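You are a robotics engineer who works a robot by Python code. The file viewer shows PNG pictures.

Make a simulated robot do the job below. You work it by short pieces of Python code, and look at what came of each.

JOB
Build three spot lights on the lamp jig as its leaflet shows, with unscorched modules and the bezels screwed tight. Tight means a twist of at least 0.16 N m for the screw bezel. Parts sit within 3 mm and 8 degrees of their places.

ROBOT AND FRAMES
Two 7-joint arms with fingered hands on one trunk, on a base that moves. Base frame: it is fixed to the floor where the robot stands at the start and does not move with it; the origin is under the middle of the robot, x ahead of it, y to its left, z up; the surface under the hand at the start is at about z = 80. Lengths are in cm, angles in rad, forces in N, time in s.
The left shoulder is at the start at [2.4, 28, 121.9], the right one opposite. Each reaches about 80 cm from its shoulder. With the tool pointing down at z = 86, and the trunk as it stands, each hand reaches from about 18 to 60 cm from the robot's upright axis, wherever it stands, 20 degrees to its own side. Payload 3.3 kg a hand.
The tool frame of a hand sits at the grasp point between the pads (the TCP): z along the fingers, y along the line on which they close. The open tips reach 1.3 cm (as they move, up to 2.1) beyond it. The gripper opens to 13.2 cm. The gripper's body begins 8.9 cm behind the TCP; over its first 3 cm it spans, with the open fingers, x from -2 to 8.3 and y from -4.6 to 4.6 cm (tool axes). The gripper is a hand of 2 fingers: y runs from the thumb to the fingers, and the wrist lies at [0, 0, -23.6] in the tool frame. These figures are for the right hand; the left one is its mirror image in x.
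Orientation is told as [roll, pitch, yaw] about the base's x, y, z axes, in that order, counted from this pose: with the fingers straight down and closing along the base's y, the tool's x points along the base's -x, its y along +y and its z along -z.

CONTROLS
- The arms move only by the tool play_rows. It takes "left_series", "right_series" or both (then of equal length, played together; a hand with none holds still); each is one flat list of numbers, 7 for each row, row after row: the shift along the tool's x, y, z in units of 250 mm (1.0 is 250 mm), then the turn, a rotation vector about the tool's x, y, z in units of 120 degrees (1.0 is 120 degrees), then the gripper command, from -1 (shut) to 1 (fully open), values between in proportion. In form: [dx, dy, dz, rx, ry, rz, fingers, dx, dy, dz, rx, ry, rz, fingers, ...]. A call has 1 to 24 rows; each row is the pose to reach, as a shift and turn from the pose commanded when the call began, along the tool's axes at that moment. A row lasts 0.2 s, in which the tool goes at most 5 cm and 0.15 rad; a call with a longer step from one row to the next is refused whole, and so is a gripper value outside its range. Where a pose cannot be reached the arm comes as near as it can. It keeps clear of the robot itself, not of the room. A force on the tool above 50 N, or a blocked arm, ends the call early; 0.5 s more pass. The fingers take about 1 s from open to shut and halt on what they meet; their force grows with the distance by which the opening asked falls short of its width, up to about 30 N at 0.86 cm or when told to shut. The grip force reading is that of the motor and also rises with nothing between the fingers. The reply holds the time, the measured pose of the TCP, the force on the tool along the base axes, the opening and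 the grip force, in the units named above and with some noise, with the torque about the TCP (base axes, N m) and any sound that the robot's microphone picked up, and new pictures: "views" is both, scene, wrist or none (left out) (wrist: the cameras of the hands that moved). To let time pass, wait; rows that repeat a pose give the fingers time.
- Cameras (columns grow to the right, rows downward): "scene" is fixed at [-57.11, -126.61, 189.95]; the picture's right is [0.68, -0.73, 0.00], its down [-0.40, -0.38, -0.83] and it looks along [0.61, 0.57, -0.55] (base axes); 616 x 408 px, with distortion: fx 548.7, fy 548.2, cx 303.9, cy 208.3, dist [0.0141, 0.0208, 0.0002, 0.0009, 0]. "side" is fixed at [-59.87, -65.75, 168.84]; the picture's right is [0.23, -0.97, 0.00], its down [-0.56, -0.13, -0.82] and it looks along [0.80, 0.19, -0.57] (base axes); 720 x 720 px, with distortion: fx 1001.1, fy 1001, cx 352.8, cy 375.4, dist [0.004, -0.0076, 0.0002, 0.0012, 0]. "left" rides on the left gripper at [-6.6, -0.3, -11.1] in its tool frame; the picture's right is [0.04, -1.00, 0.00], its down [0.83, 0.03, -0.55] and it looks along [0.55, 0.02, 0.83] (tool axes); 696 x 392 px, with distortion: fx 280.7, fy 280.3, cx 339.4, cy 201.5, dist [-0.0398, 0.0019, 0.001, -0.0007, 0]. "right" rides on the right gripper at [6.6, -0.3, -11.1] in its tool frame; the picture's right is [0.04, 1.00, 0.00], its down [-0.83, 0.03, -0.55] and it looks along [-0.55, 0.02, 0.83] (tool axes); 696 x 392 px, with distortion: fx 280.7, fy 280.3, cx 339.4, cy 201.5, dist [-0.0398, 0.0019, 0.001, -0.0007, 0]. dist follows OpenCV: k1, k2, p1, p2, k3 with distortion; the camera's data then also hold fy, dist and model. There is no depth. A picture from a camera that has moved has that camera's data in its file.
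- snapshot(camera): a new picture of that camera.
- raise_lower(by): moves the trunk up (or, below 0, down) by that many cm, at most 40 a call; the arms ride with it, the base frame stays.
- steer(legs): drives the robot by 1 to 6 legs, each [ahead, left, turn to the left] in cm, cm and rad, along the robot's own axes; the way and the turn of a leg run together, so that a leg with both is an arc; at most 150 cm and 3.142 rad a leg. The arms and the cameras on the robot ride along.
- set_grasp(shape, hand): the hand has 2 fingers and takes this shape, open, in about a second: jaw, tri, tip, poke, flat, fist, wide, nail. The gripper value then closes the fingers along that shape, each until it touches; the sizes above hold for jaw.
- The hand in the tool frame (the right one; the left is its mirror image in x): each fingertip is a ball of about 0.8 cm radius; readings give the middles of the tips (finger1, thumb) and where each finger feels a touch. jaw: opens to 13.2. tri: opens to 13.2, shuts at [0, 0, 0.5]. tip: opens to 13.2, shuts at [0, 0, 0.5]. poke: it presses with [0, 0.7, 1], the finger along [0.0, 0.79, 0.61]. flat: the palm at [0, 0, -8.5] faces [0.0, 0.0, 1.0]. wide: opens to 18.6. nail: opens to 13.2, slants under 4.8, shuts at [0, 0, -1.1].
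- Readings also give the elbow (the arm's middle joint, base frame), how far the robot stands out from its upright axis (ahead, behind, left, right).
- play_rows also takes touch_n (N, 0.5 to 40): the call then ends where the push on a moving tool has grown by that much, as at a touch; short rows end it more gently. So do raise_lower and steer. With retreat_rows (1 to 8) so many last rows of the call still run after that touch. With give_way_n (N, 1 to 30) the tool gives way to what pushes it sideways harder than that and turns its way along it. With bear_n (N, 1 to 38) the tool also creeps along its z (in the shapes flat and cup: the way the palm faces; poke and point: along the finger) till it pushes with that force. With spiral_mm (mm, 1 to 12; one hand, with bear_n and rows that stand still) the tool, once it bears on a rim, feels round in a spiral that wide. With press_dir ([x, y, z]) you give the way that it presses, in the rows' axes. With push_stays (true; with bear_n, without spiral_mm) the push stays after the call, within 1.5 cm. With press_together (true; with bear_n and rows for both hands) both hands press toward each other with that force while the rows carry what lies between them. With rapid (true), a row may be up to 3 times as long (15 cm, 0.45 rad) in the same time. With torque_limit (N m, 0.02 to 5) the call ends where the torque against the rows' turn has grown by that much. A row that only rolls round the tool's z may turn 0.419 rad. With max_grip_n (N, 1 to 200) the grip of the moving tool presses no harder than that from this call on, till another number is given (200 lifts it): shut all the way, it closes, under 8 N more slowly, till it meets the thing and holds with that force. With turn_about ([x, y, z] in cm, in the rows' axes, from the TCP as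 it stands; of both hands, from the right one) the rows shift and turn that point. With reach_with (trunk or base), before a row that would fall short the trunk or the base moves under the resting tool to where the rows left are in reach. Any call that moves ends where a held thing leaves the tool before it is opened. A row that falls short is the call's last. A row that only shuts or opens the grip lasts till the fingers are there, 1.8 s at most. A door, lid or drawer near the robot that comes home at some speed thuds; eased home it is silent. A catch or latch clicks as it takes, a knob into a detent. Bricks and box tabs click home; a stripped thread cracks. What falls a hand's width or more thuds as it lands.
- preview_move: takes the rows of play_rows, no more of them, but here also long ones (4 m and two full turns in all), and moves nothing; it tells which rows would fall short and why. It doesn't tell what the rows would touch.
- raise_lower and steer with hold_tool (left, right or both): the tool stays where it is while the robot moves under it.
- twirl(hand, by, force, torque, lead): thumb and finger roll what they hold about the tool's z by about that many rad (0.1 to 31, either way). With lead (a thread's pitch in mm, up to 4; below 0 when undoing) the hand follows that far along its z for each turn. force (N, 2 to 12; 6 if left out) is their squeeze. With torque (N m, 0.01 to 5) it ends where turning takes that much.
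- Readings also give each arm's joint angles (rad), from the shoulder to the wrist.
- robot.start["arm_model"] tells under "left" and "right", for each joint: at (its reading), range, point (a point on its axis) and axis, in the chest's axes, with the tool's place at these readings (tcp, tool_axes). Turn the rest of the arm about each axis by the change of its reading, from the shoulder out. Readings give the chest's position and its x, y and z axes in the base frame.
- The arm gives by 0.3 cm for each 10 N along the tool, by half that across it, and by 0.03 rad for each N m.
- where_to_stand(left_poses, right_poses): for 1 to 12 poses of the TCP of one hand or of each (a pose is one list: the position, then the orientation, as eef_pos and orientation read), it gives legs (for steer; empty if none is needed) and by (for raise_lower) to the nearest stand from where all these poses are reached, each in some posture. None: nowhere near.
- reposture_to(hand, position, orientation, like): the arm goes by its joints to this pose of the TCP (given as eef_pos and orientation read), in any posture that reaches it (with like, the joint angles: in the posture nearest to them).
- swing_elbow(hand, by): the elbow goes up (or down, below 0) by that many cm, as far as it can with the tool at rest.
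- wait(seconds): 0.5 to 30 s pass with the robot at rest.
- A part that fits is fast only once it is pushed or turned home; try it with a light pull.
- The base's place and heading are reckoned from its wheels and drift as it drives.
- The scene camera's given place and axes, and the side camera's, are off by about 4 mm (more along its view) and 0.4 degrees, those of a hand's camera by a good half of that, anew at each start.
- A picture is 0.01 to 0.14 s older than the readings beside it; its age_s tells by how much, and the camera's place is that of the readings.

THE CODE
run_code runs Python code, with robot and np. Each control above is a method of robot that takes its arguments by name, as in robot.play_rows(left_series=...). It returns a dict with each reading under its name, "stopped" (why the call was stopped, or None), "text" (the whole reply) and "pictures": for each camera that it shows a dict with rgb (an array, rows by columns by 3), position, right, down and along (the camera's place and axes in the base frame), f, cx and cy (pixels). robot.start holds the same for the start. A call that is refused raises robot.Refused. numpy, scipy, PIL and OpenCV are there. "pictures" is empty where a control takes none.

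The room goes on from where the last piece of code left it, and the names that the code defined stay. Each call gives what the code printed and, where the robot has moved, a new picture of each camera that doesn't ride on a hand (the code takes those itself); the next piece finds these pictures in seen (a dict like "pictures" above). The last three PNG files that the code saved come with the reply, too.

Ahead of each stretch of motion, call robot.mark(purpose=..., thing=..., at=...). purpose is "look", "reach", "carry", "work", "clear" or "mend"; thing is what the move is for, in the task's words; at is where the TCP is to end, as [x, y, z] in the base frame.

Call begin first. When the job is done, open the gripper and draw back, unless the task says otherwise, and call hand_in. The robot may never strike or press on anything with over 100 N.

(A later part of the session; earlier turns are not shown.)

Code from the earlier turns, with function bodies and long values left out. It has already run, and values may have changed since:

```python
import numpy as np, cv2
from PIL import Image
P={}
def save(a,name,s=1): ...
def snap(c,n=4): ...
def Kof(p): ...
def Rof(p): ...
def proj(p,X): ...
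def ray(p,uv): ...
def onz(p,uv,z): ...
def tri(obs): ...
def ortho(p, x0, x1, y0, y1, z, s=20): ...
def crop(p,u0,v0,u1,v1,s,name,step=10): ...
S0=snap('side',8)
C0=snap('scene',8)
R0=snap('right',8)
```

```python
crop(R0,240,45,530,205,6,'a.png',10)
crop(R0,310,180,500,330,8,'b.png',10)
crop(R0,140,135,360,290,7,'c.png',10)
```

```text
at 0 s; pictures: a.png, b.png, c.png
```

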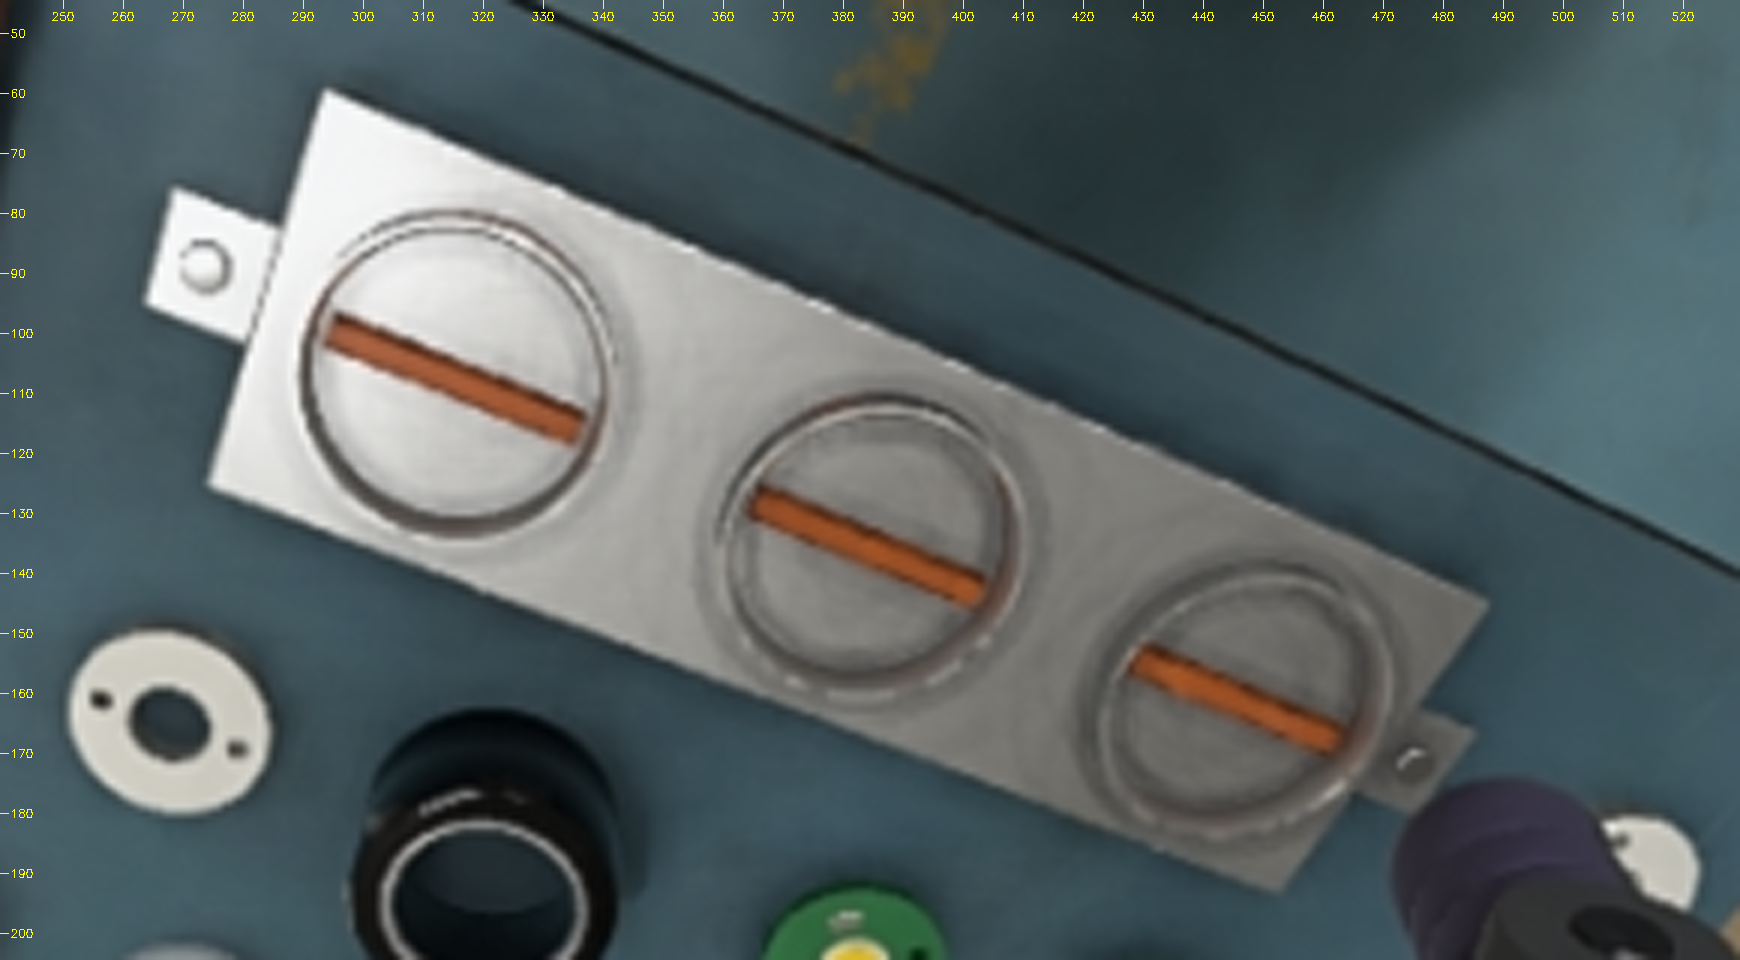

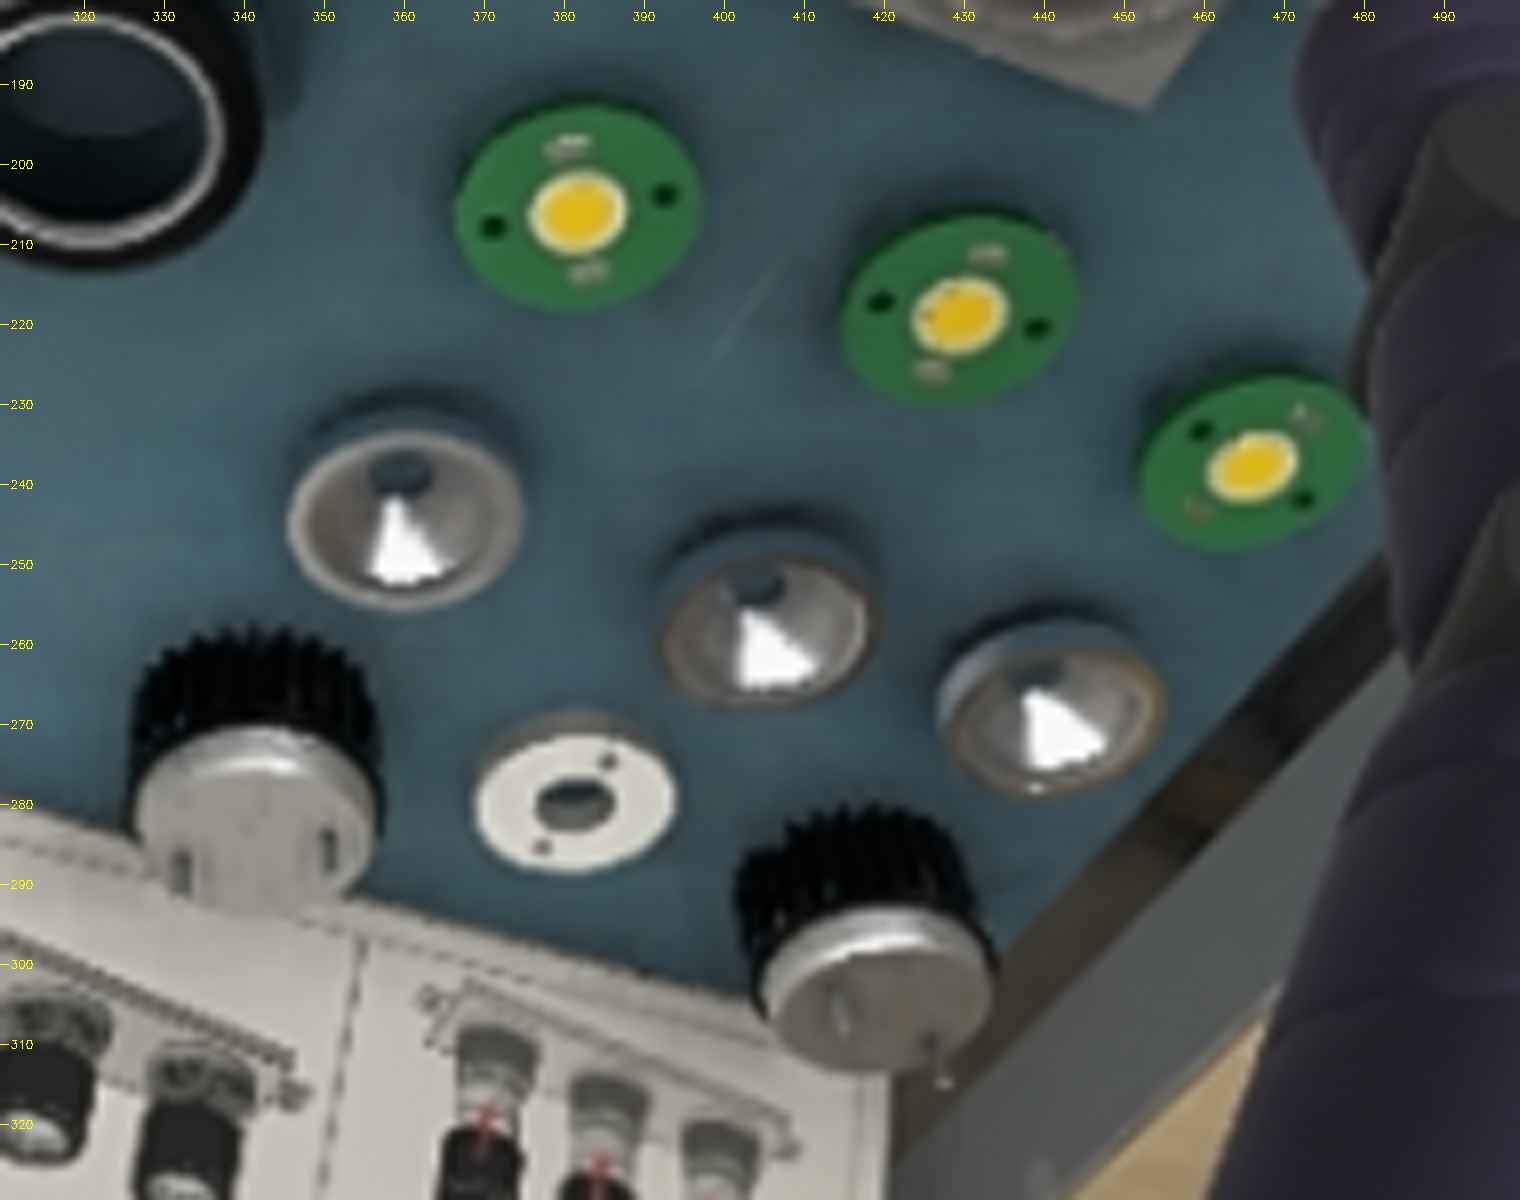

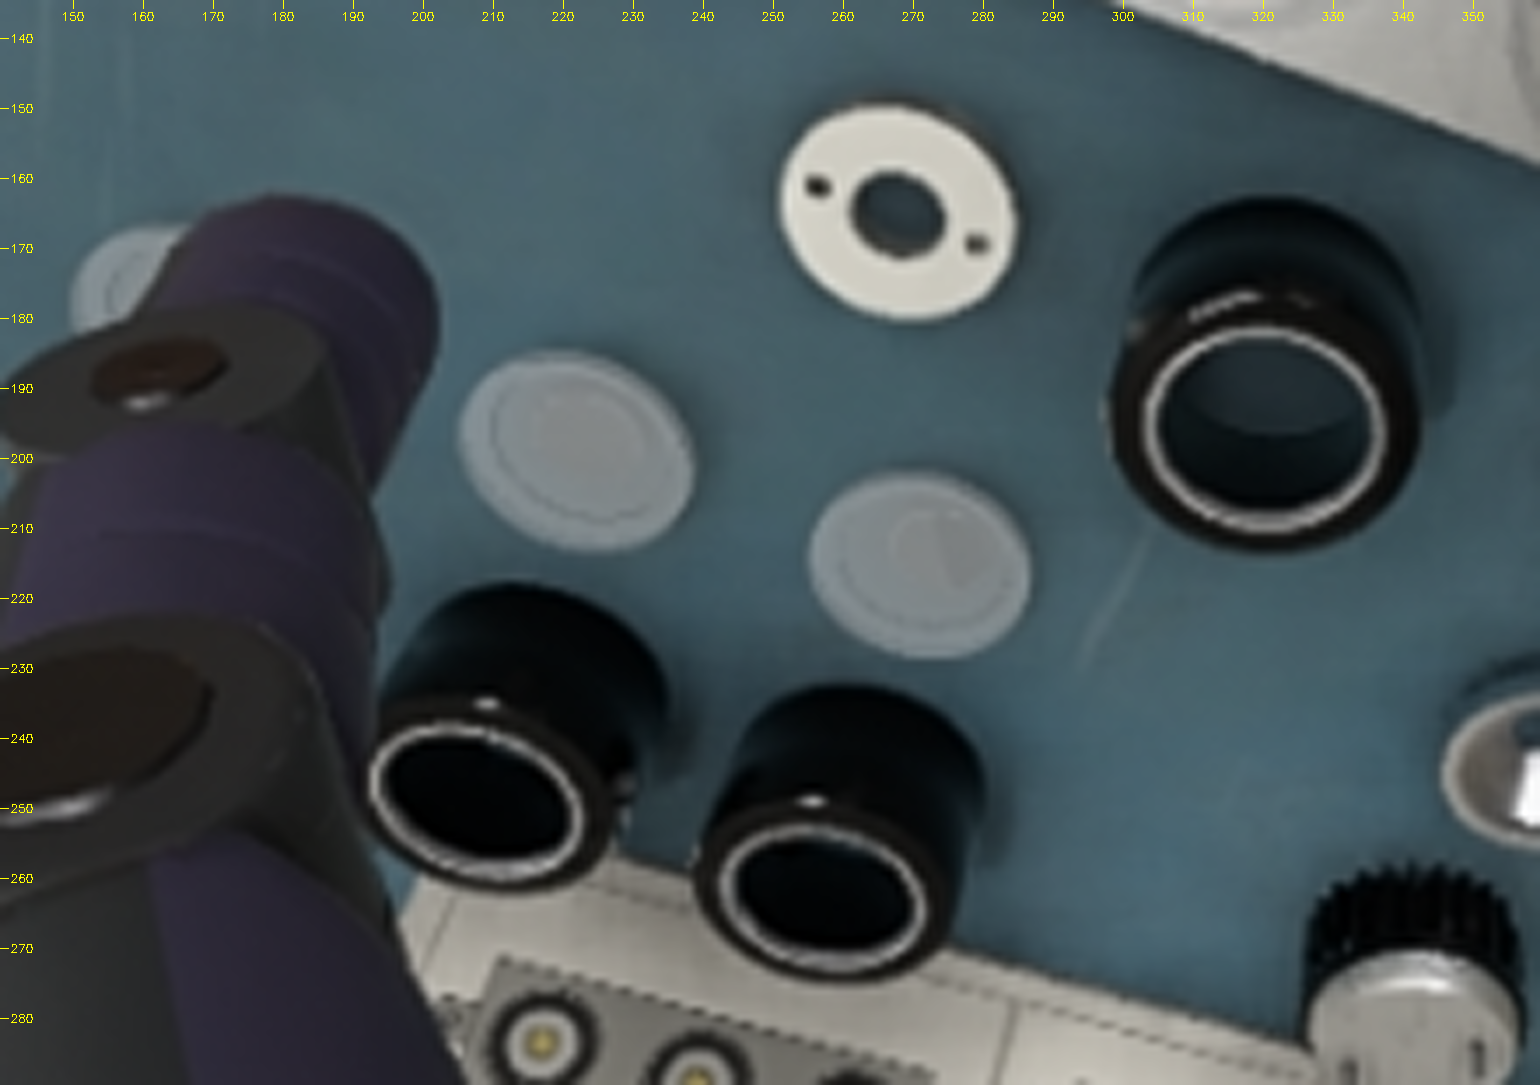

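```python
from scipy.optimize import least_squares
from scipy.spatial.transform import Rotation as Rot
def cp(u0,v0,s): return lambda x,y:(u0+x/s-.5,v0+y/s-.5)
c1=cp(235,195,7); s1=cp(130,310,6); s2=cp(360,370,6); r1=cp(240,45,6); r2=cp(310,180,8); r3=cp(140,135,7)
OBS={
'm1':dict(C=c1(368,211),S=s1(458,501),R=r2(1252,466)),
'm2':dict(C=c1(417,297),S=s1(666,621),R=r2(960,315)),
'm3':dict(C=c1(501,381),S=s1(937,716),R=r2(578,212)),
'm4':dict(C=c1(1347,611),S=s2(1192,249)),
'm5':dict(C=c1(1478,562),S=s2(1306,107)),
'hA':dict(C=c1(199,257),S=s1(191,688)),
'hB':dict(C=c1(697,224),S=s1(1042,342),R=r2(575,803)),
'hC':dict(C=c1(682,603),S=s2(165,626),R=r1(169,723)),
'b1':dict(C=c1(597,448),S=s1(1262,759),R=r3(1264,429)),
'b2':dict(C=c1(947,411),S=s2(398,140),R=r3(822,897)),
'b3':dict(C=c1(1040,509),S=s2(675,243),R=r3(476,801)),
'l1':dict(C=c1(802,510),S=s2(243,393),R=r3(920,566)),
'l2':dict(C=c1(885,607),S=s2(510,504),R=r3(577,452)),
'l3':dict(C=c1(981,714),S=s2(805,622)),
'jNR':dict(C=c1(403,706),S=s1(1226,1352),R=r1(325,88)),
'jFR':dict(C=c1(569,651),S=s1(1431,1134),R=r1(207,486)),
'jNL':dict(C=c1(163,370),S=s1(288,908),R=r1(1490,603)),
'jFL':dict(C=c1(316,323),S=s1(512,729),R=r1(1280,893)),
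'r1':dict(S=s1(638,349),R=r2(1055,722)),
'r2':dict(C=c1(564,240),S=s1(855,433),R=r2(768,630)),
'r3':dict(C=c1(644,327),S=s1(1121,538),R=r2(405,520)),
's1':dict(C=c1(636,93),S=s1(819,148),R=r2(880,1008)),
's2':dict(C=c1(787,250),R=r2(256,843)),
's3':dict(C=c1(1238,625),S=s2(1116,318)),
}
def adj(p,d):
    q=dict(p); R=Rof(p)
    q['position']=p['position']+np.array(d[:3])@R
    R2=Rot.from_rotvec(d[3:]).as_matrix()@R
    q['right'],q['down'],q['along']=R2
    return q
cams=dict(C=C0,S=S0,R=R0); names=list(OBS); grp=sorted(set(n[0] for n in names))
X0=np.array([onz(cams[list(OBS[n])[-1]],list(OBS[n].values())[-1],82) for n in names])
def unpack(v):
    cs={k:adj(cams[k],v[6*i:6*i+6]) for i,k in enumerate('CSR')}
    z=dict(zip(grp,v[18:18+len(grp)])); xy=v[18+len(grp):].reshape(-1,2)
    return cs,{n:np.r_[xy[i],z[n[0]]] for i,n in enumerate(names)}
def res(v):
    cs,X=unpack(v); r=[]
    for n in names:
        for k,uv in OBS[n].items(): r+=list((proj(cs[k],X[n])-uv)/(.25 if n[0] in 'mhb' else .5))
    for i,s in enumerate([1,1,.55]): r+=list(v[6*i:6*i+6]/(s*np.array([.25,.25,.5,.004,.004,.004])))
    return np.array(r)
v0=np.r_[np.zeros(18),np.full(len(grp),82.),X0[:,:2].ravel()]
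o=least_squares(res,v0); cs,X=unpack(o.x)
print(o.cost,len(o.fun),np.round(o.x[:18].reshape(3,6),4))
for n in names: print(n,np.round(X[n],2),{k:np.round(proj(cs[k],X[n])-uv,1).tolist() for k,uv in OBS[n].items()})
save(ortho(cs['R'],20,75,-75,-5,81,20),'a.png'); save(ortho(cs['S'],20,80,-80,-5,81,18),'b.png')
```

```text
7.6756584293787435 148 [[ 4.600e-03 -1.031e-01  1.660e-01 -1.000e-04  2.300e-03  1.400e-03]
 [-4.110e-02  3.200e-02 -2.424e-01  3.200e-03  4.000e-04 -3.100e-03]
 [-2.520e-02 -1.130e-02  7.400e-02  1.500e-03 -0.000e+00 -2.000e-04]]
m1 [ 51.95 -16.22  81.04] {'C': [0.2, 0.1], 'S': [-0.0, 0.1], 'R': [0.1, 0.0]}
m2 [ 48.47 -22.84  81.04] {'C': [-0.0, -0.1], 'S': [0.0, -0.0], 'R': [0.0, -0.0]}
m3 [ 46.42 -30.27  81.04] {'C': [0.0, 0.0], 'S': [0.0, -0.1], 'R': [0.0, -0.1]}
m4 [ 59.47 -67.57  81.04] {'C': [0.1, -0.0], 'S': [-0.0, 0.0]}
m5 [ 66.08 -69.93  81.04] {'C': [-0.0, 0.0], 'S': [0.0, -0.0]}
hA [ 44.01 -12.34  80.51] {'C': [-0.1, 0.0], 'S': [0.0, -0.1]}
hB [ 62.71 -28.24  80.51] {'C': [-0.0, 0.1], 'S': [0.0, -0.0], 'R': [0.0, 0.1]}
hC [ 40.77 -46.16  80.51] {'C': [-0.1, 0.1], 'S': [0.1, 0.0], 'R': [0.0, 0.1]}
b1 [ 43.32 -38.99  83.72] {'C': [0.1, -0.1], 'S': [-0.0, 0.1], 'R': [-0.0, -0.0]}
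b2 [ 55.87 -48.66  83.72] {'C': [-0.0, 0.1], 'S': [0.0, -0.0], 'R': [0.0, 0.0]}
b3 [ 53.3  -55.7   83.72] {'C': [0.1, -0.2], 'S': [-0.0, -0.0], 'R': [-0.0, -0.1]}
l1 [ 48.69 -46.35  81.09] {'C': [-0.0, -0.0], 'S': [0.0, 0.0], 'R': [0.0, 0.0]}
l2 [ 46.09 -53.08  81.09] {'C': [0.0, -0.0], 'S': [-0.1, 0.0], 'R': [-0.1, 0.0]}
l3 [ 43.53 -60.13  81.09] {'C': [0.0, 0.0], 'S': [-0.0, 0.0]}
jNR [ 27.77 -42.08  80.63] {'C': [-0.0, 0.2], 'S': [-0.0, -0.3], 'R': [-0.0, -0.1]}
jFR [ 35.26 -44.79  80.63] {'C': [0.4, -0.2], 'S': [0.2, 0.0], 'R': [0.2, -0.2]}
jNL [ 36.69 -17.68  80.63] {'C': [-0.2, -0.3], 'S': [-0.3, 0.1], 'R': [-0.3, 0.0]}
jFL [ 44.12 -20.38  80.63] {'C': [-0.0, -0.1], 'S': [-0.4, -0.1], 'R': [-0.5, -0.1]}
r1 [ 58.57 -18.72  81.62] {'S': [0.1, -0.2], 'R': [0.0, -0.2]}
r2 [ 56.18 -25.26  81.62] {'C': [-0.2, -0.2], 'S': [0.0, 0.3], 'R': [-0.0, 0.2]}
r3 [ 53.45 -32.87  81.62] {'C': [-0.0, 0.1], 'S': [-0.1, 0.1], 'R': [-0.1, 0.2]}
s1 [ 65.85 -21.38  83.49] {'C': [-0.1, 0.5], 'S': [0.1, 0.1], 'R': [0.2, 0.3]}
s2 [ 60.73 -35.45  83.49] {'C': [0.0, 0.2], 'R': [0.0, 0.1]}
s3 [ 53.06 -66.    83.49] {'C': [-0.1, -0.3], 'S': [0.1, 0.1]}
at 0 s; pictures: a.png, b.png
```

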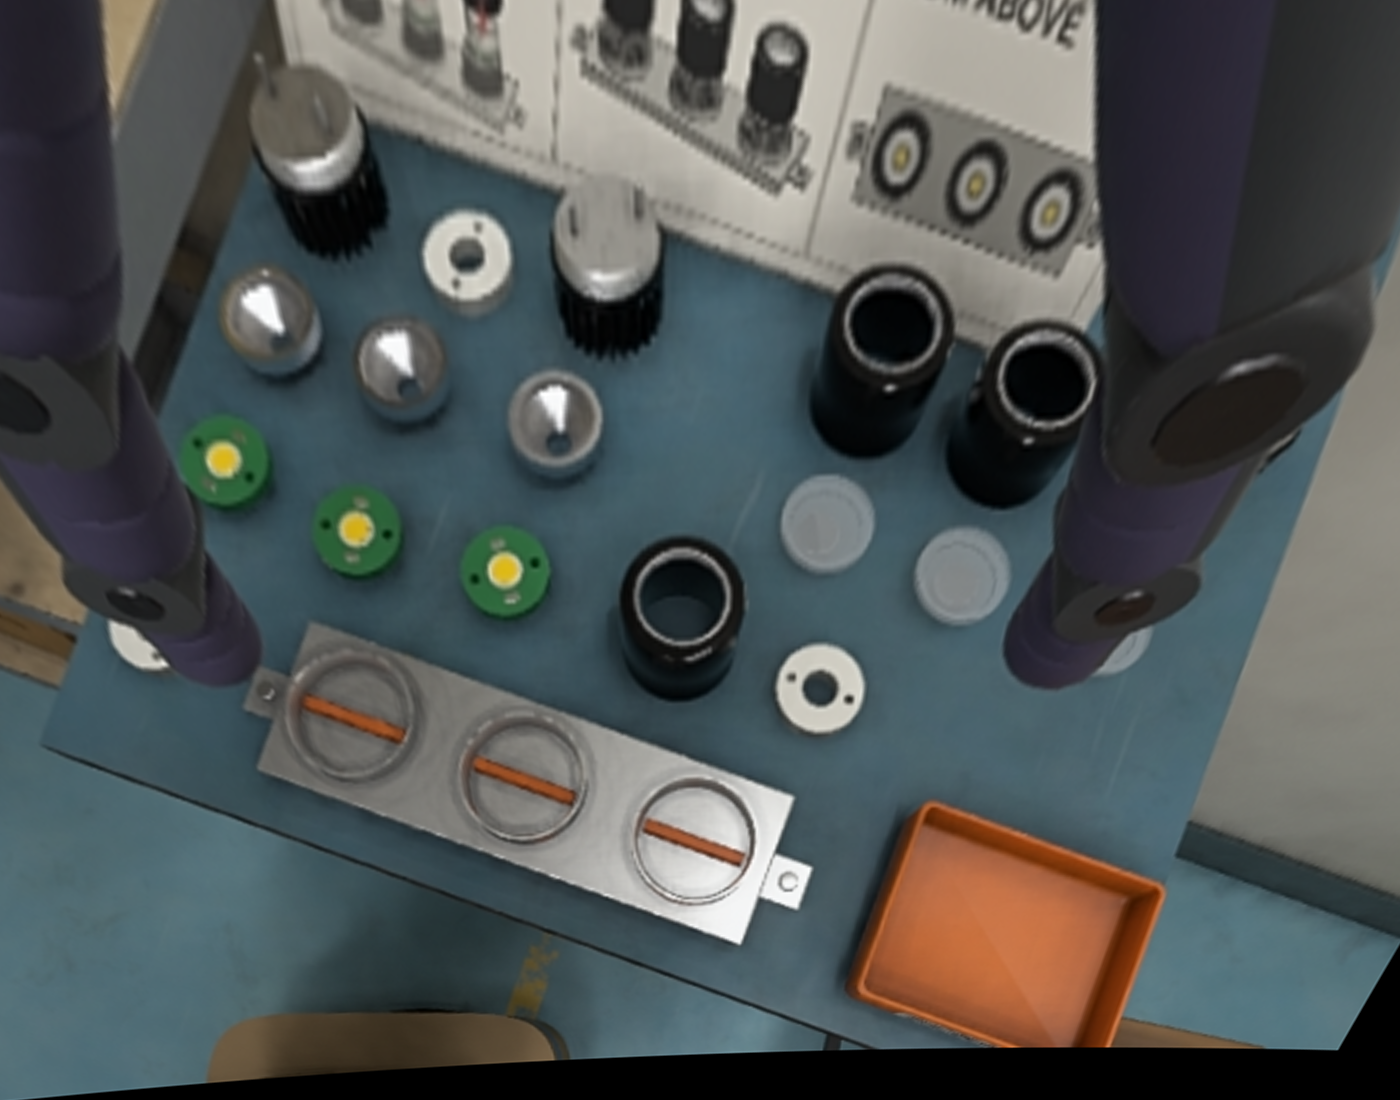

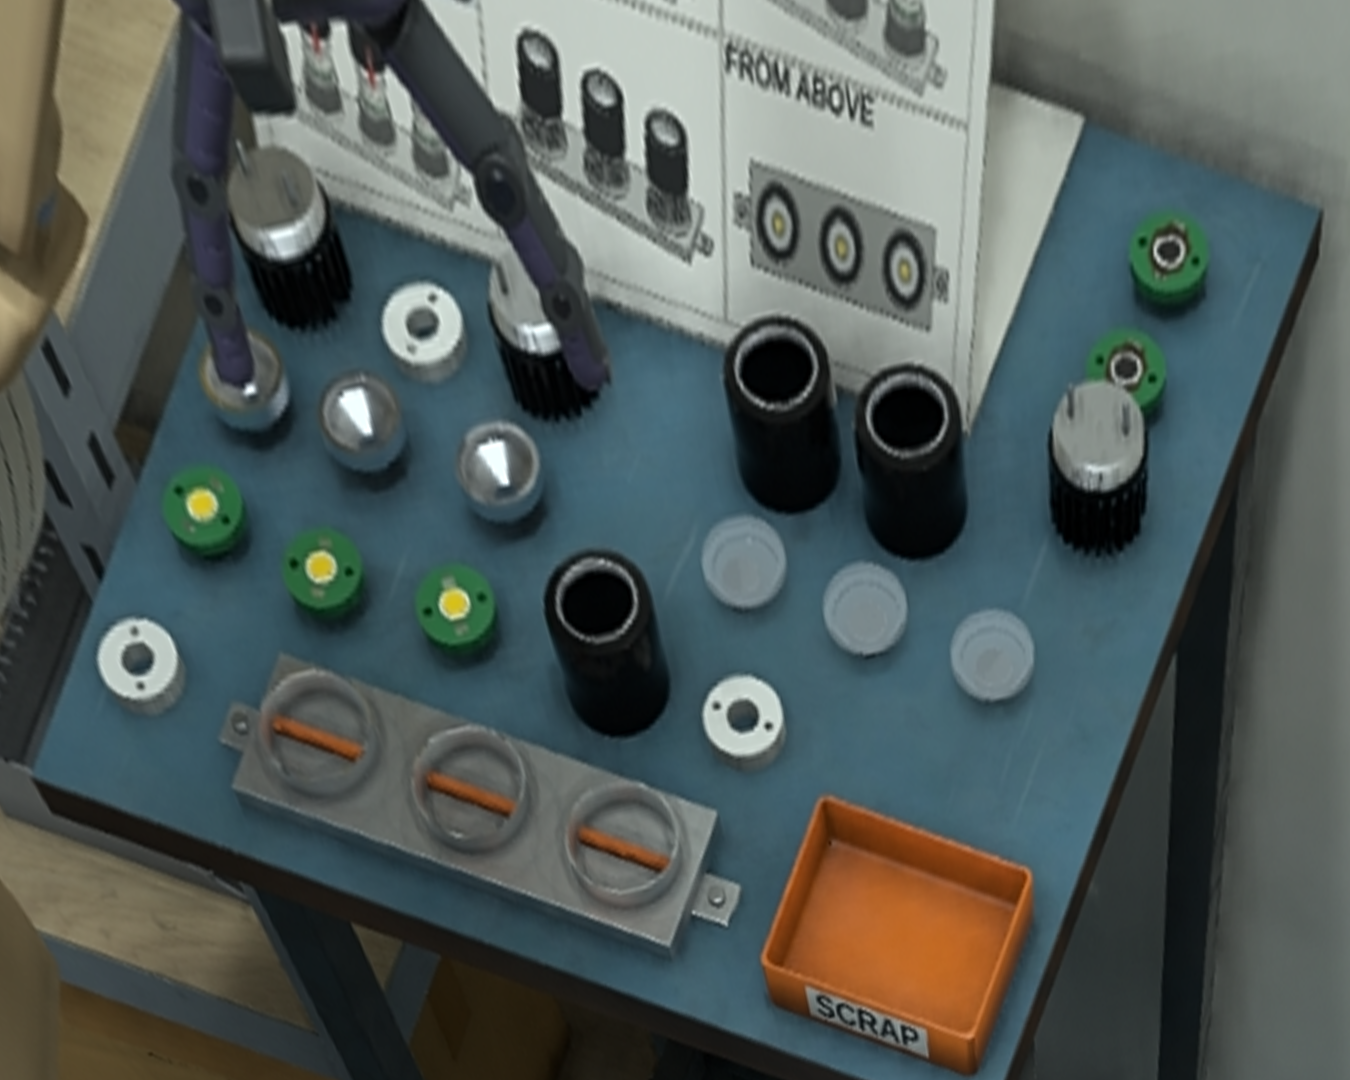

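```python
yaw0=-0.349
poses=[[*X[n][:2],z,0,0,yaw0] for n,z in [('s1',82),('s2',82),('s3',82),('hA',80.5),('hB',80.5),('b3',83),('l3',81),('m1',81)]]
poses+=[[39.1,-22.6,84,0,0,yaw0],[32.8,-39.9,84,0,0,yaw0],[32.8,-39.9,95,0,0,yaw0],[65.85,-21.38,92,0,0,yaw0]]
poses=[[float(v) for v in p] for p in poses]
r=robot.where_to_stand(right_poses=poses); print(r['text'])
L0=snap('left',3)
save(L0['rgb'],'a.png',2); save(C0['rgb'],'b.png',2.5); save(S0['rgb'],'c.png',2)
am=robot.start['arm_model']['right']; pts=np.array(am['point']); print(np.linalg.norm(np.diff(np.vstack([pts,am['tcp']]),axis=0),axis=1))
```

```text
legs: [[15.0, -22.5, 0.0], [0.0, 0.0, 1.047]]
by: 20.0
[ 6.60000758  8.73891298 20.58129248 20.00502687  7.07858743  5.50178153
 18.13609385]
at 0 s; pictures: scene, side, a.png, b.png, c.png
```

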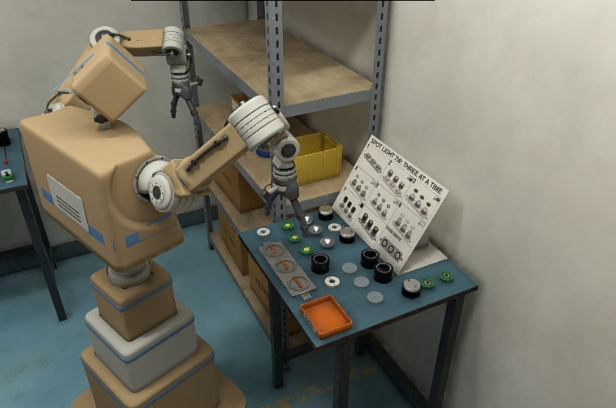

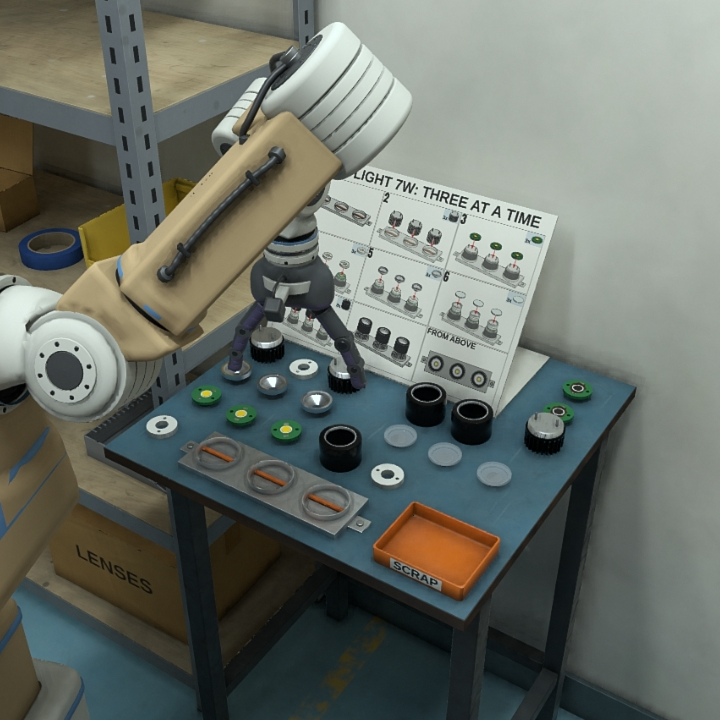

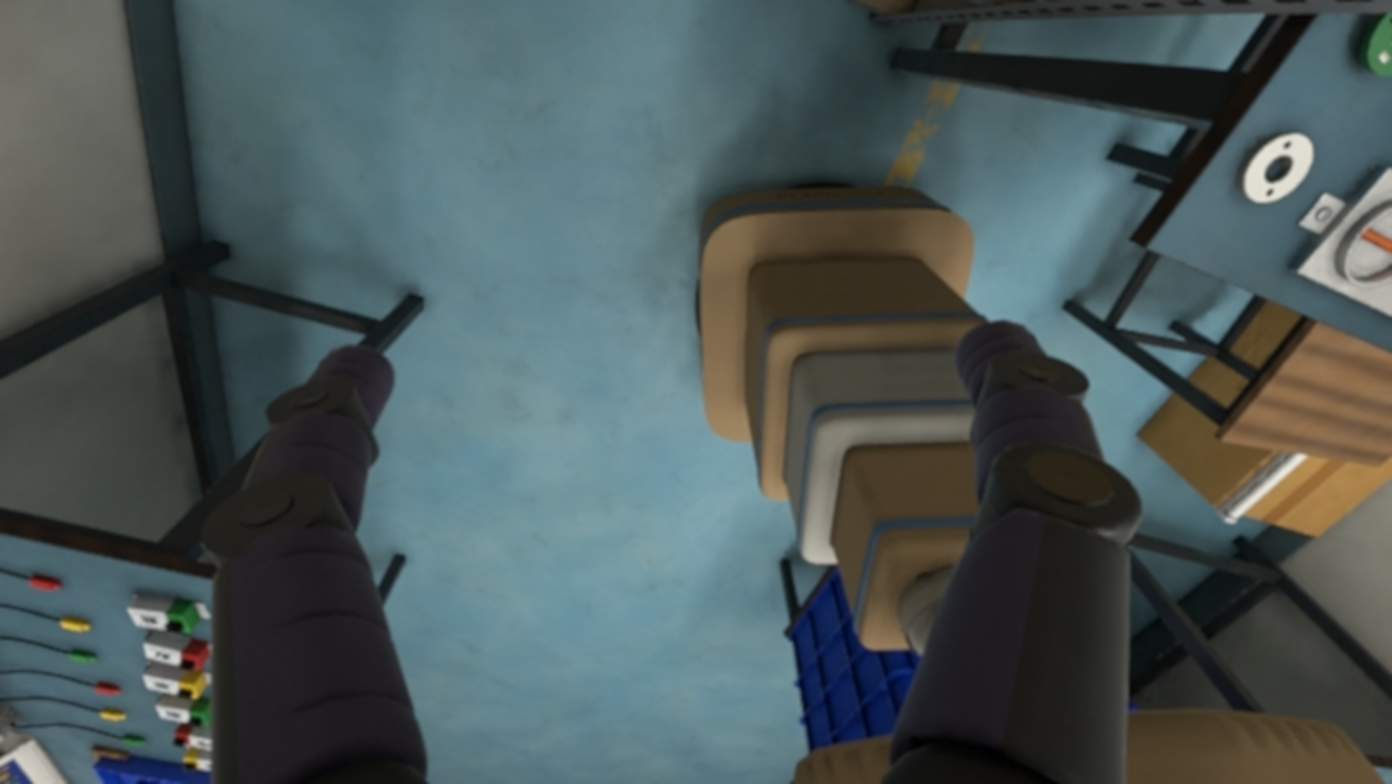

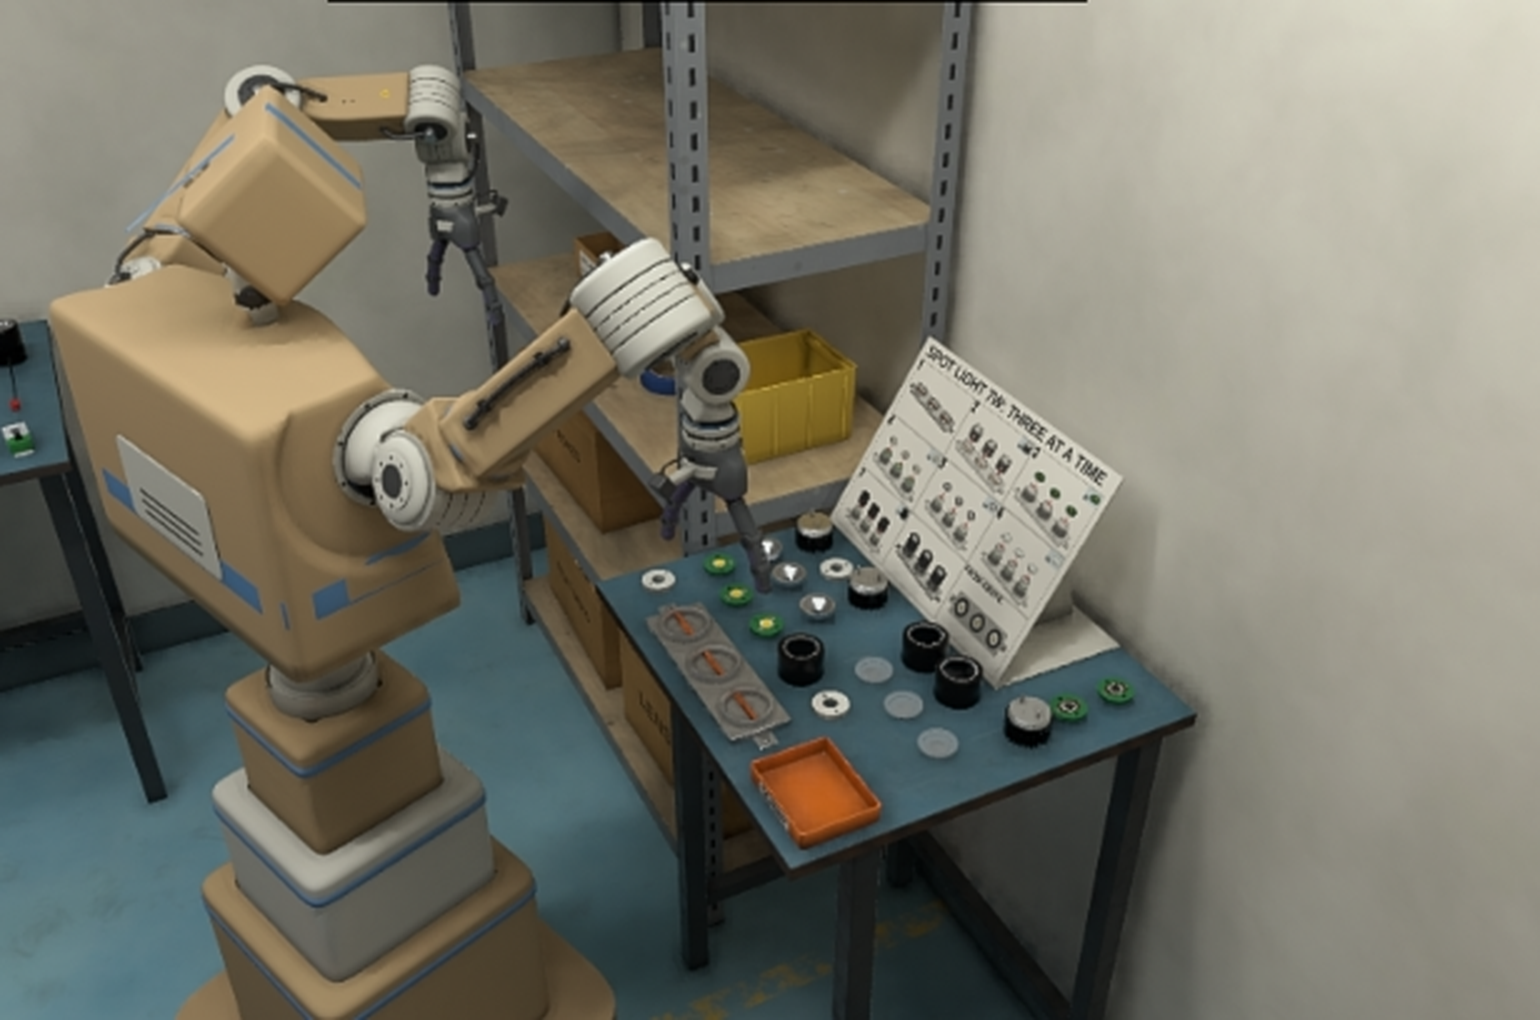

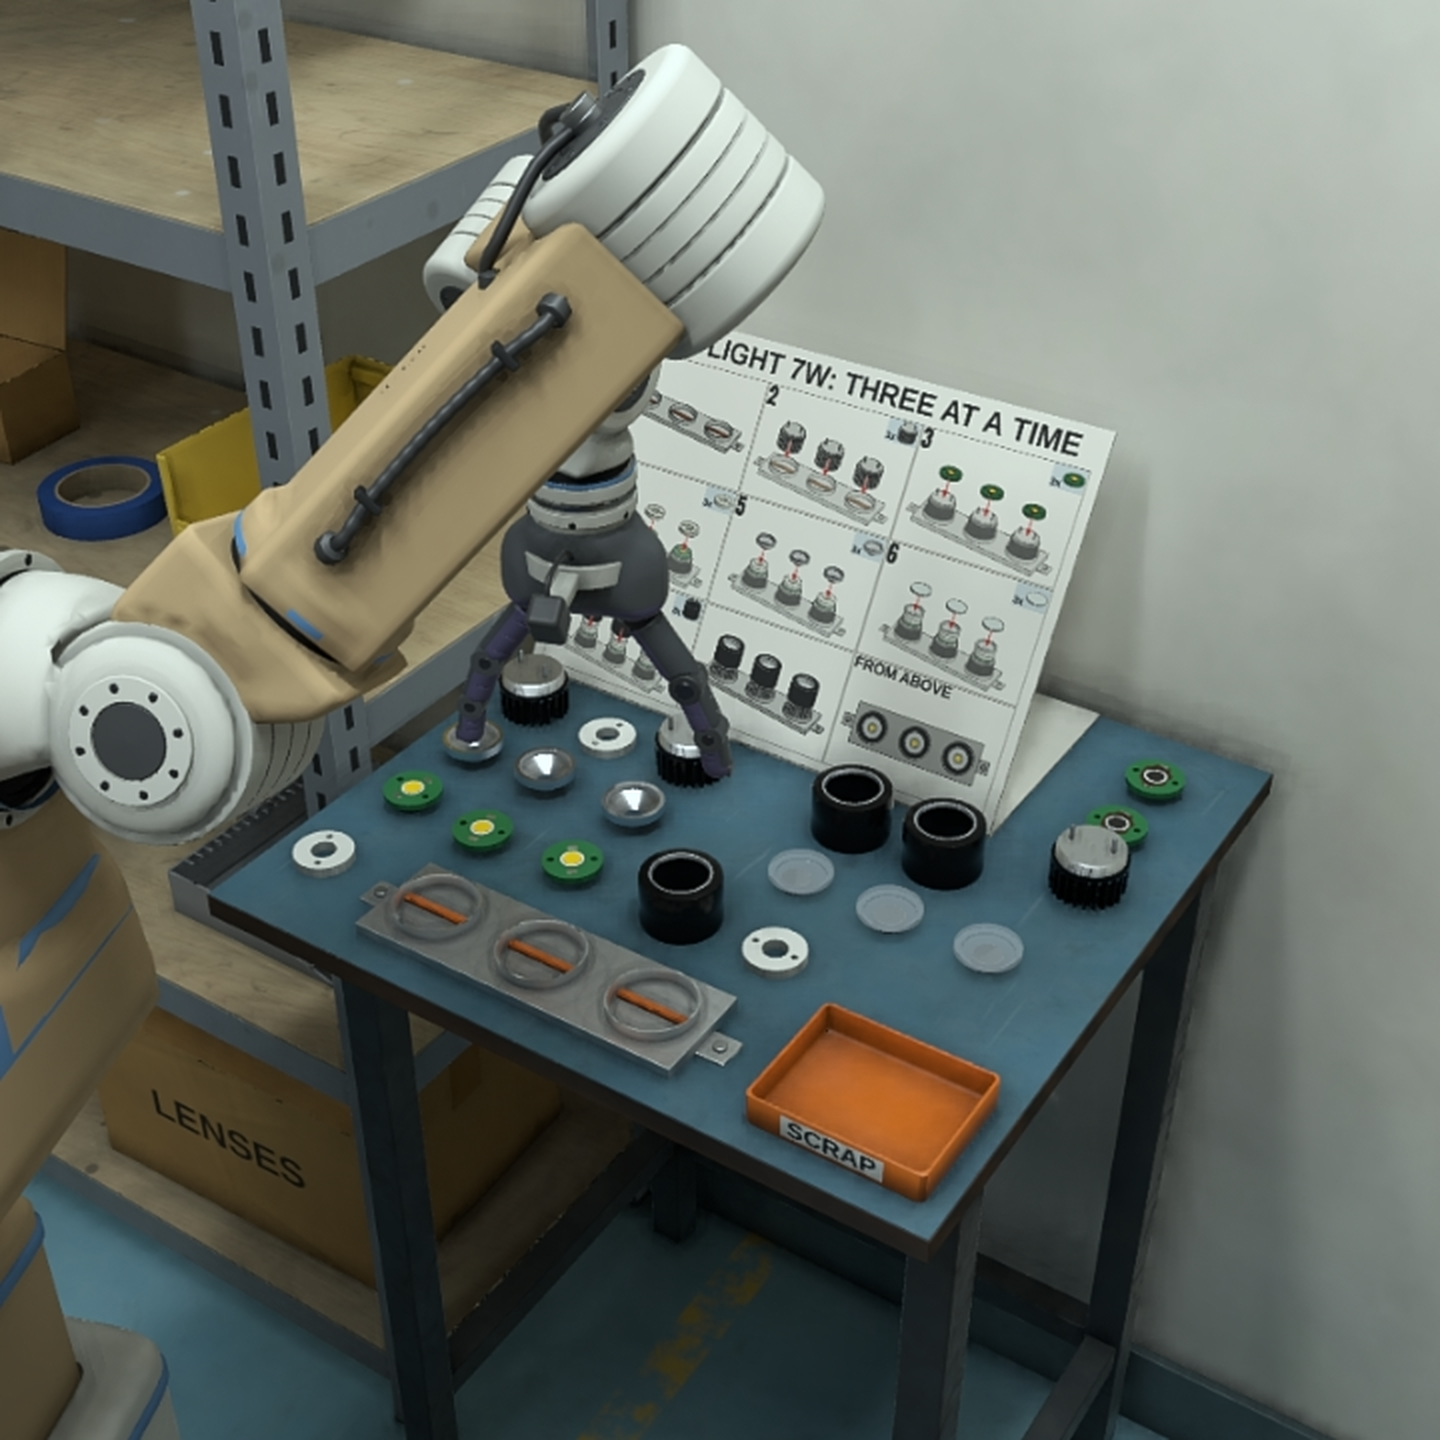

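```python
def circ(c,r,z,n=90):
    t=np.linspace(0,2*np.pi,n); return np.c_[c[0]+r*np.cos(t),c[1]+r*np.sin(t),np.full(n,z)]
def over(p,centre,curves,half=30,s=10,gain=1):
    u,v=proj(p,centre); u0=int(u-half); v0=int(v-half)
    img=cv2.copyMakeBorder(p['rgb'],300,300,300,300,cv2.BORDER_CONSTANT)
    a=cv2.resize(img[v0+300:v0+300+2*half,u0+300:u0+300+2*half],None,fx=s,fy=s,interpolation=cv2.INTER_CUBIC)
    if gain!=1: a=(255*(a/255.)**(1/gain)).astype(np.uint8)
    a=a.copy()
    cols=[(255,0,0),(255,255,0),(0,255,255),(255,0,255),(0,255,0),(255,128,0)]
    for i,cv in enumerate(curves):
        q=(proj(p,cv)-[u0,v0]+.5)*s
        for x,y in q: cv2.circle(a,(int(round(x)),int(round(y))),1,cols[i%6],-1)
    return a
Ss,Rs,Cs=cs['S'],cs['R'],cs['C']
def two(n,spec,g=1.5):
    cv=[circ(X[n],r,z,40) for r,z in spec]; c=np.r_[X[n][:2],np.mean([z for r,z in spec])]
    return np.vstack([over(Ss,c,cv,28,9,g),over(Rs,c,cv,28,9,g)])
a=np.hstack([two('b1',[(2.8,83.7),(2.8,79.7)],2),two('hC',[(2.2,80.5),(2.2,79.7)]),two('m3',[(2.2,80.95),(2.2,80.5),(1.5,79.7)])]); save(a,'a.png')
a=np.hstack([two('s2',[(2.4,83.5),(2.6,82.7),(2.6,79.7)],2),two('r3',[(2.2,81.6),(2.2,81),(.6,79.7)]),two('l2',[(2.3,81.1),(1.5,79.7)])]); save(a,'b.png')
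L0a=L0
print('leg FL', onz(C0,(695/2.5,967/2.5),0), onz(L0,(895/2,62/2),0))
print('shelf post', tri([(Ss,(256/2,150/2)),(Cs,(686/2.5,215/2.5))]), onz(Cs,(716/2.5,920/2.5),0), onz(Cs,(530/2.5,622/2.5),0))
print('shelf corner',tri([(Ss,(312/2,230/2)),(Cs,(712/2.5,266/2.5))]))
print('shelf rear',tri([(Ss,(600/2,110/2)),(Cs,(930/2.5,222/2.5))]))
print('leaflet TR',tri([(Ss,(1116/2,431/2)),(Cs,(1124/2.5,476/2.5))]))
print('leaflet BR',tri([(Ss,s2(808,290)),(Cs,c1(1145,567))]))
print('leaflet BL',onz(Cs,c1(683,85),79.7),onz(Rs,r2(890,1030),79.7))
print('table corners',onz(Cs,c1(22,268),79.7),onz(Ss,(930/2,1240/2),79.7),onz(Ss,(1271/2,774/2),79.7))
for z in (15,20,25): print('base',z,onz(L0,np.array([[702,260],[720,212],[800,198],[950,212],[973,250],[712,425]])/2,z).round(1).tolist())
```

```text
leg FL [ 46.15847613 -15.14931574   0.        ] [ 46.90996864 -11.97716904   0.        ]
shelf post (array([ 54.88457036,  -8.92132918, 127.8345117 ]), [array([-1.1, -3.4]), array([0.2, 1.4])]) [ 55.49590169 -10.28752202   0.        ] [86.99205878 80.14014198  0.        ]
shelf corner (array([ 56.81511951, -11.28899335, 121.67649911]), [array([0., 0.]), array([0., 0.])])
shelf rear (array([ 88.188611  , -21.74230598, 121.00311254]), [array([-0.6, -2.3]), array([0.1, 1.1])])
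leaflet TR (array([ 71.67910612, -63.85765265, 106.04494388]), [array([-0. , -0.3]), array([0. , 0.2])])
leaflet BR (array([ 57.56563214, -58.65895899,  79.55045528]), [array([0.1, 0.6]), array([ 0.1, -0.2])])
leaflet BL [ 72.72559205 -18.75882474  79.7       ] [ 71.78697253 -19.04810071  79.7       ]
table corners [38.25027653 -5.90483392 79.7       ] [ 18.68350786 -59.94181865  79.7       ] [ 70.09721487 -78.6101102   79.7       ]
base 15 [[15.3, 24.9, 15.0], [24.3, 21.4, 15.0], [26.3, 6.9, 15.0], [23.0, -21.1, 15.0], [15.6, -27.2, 15.0], [-23.9, 23.2, 15.0]]
base 20 [[17.1, 25.0, 20.0], [25.6, 21.7, 20.0], [27.6, 7.9, 20.0], [24.4, -18.8, 20.0], [17.4, -24.5, 20.0], [-20.2, 23.5, 20.0]]
base 25 [[18.8, 25.1, 25.0], [27.0, 22.0, 25.0], [28.8, 8.9, 25.0], [25.8, -16.4, 25.0], [19.1, -21.9, 25.0], [-16.6, 23.7, 25.0]]
at 0 s; pictures: a.png, b.png
```

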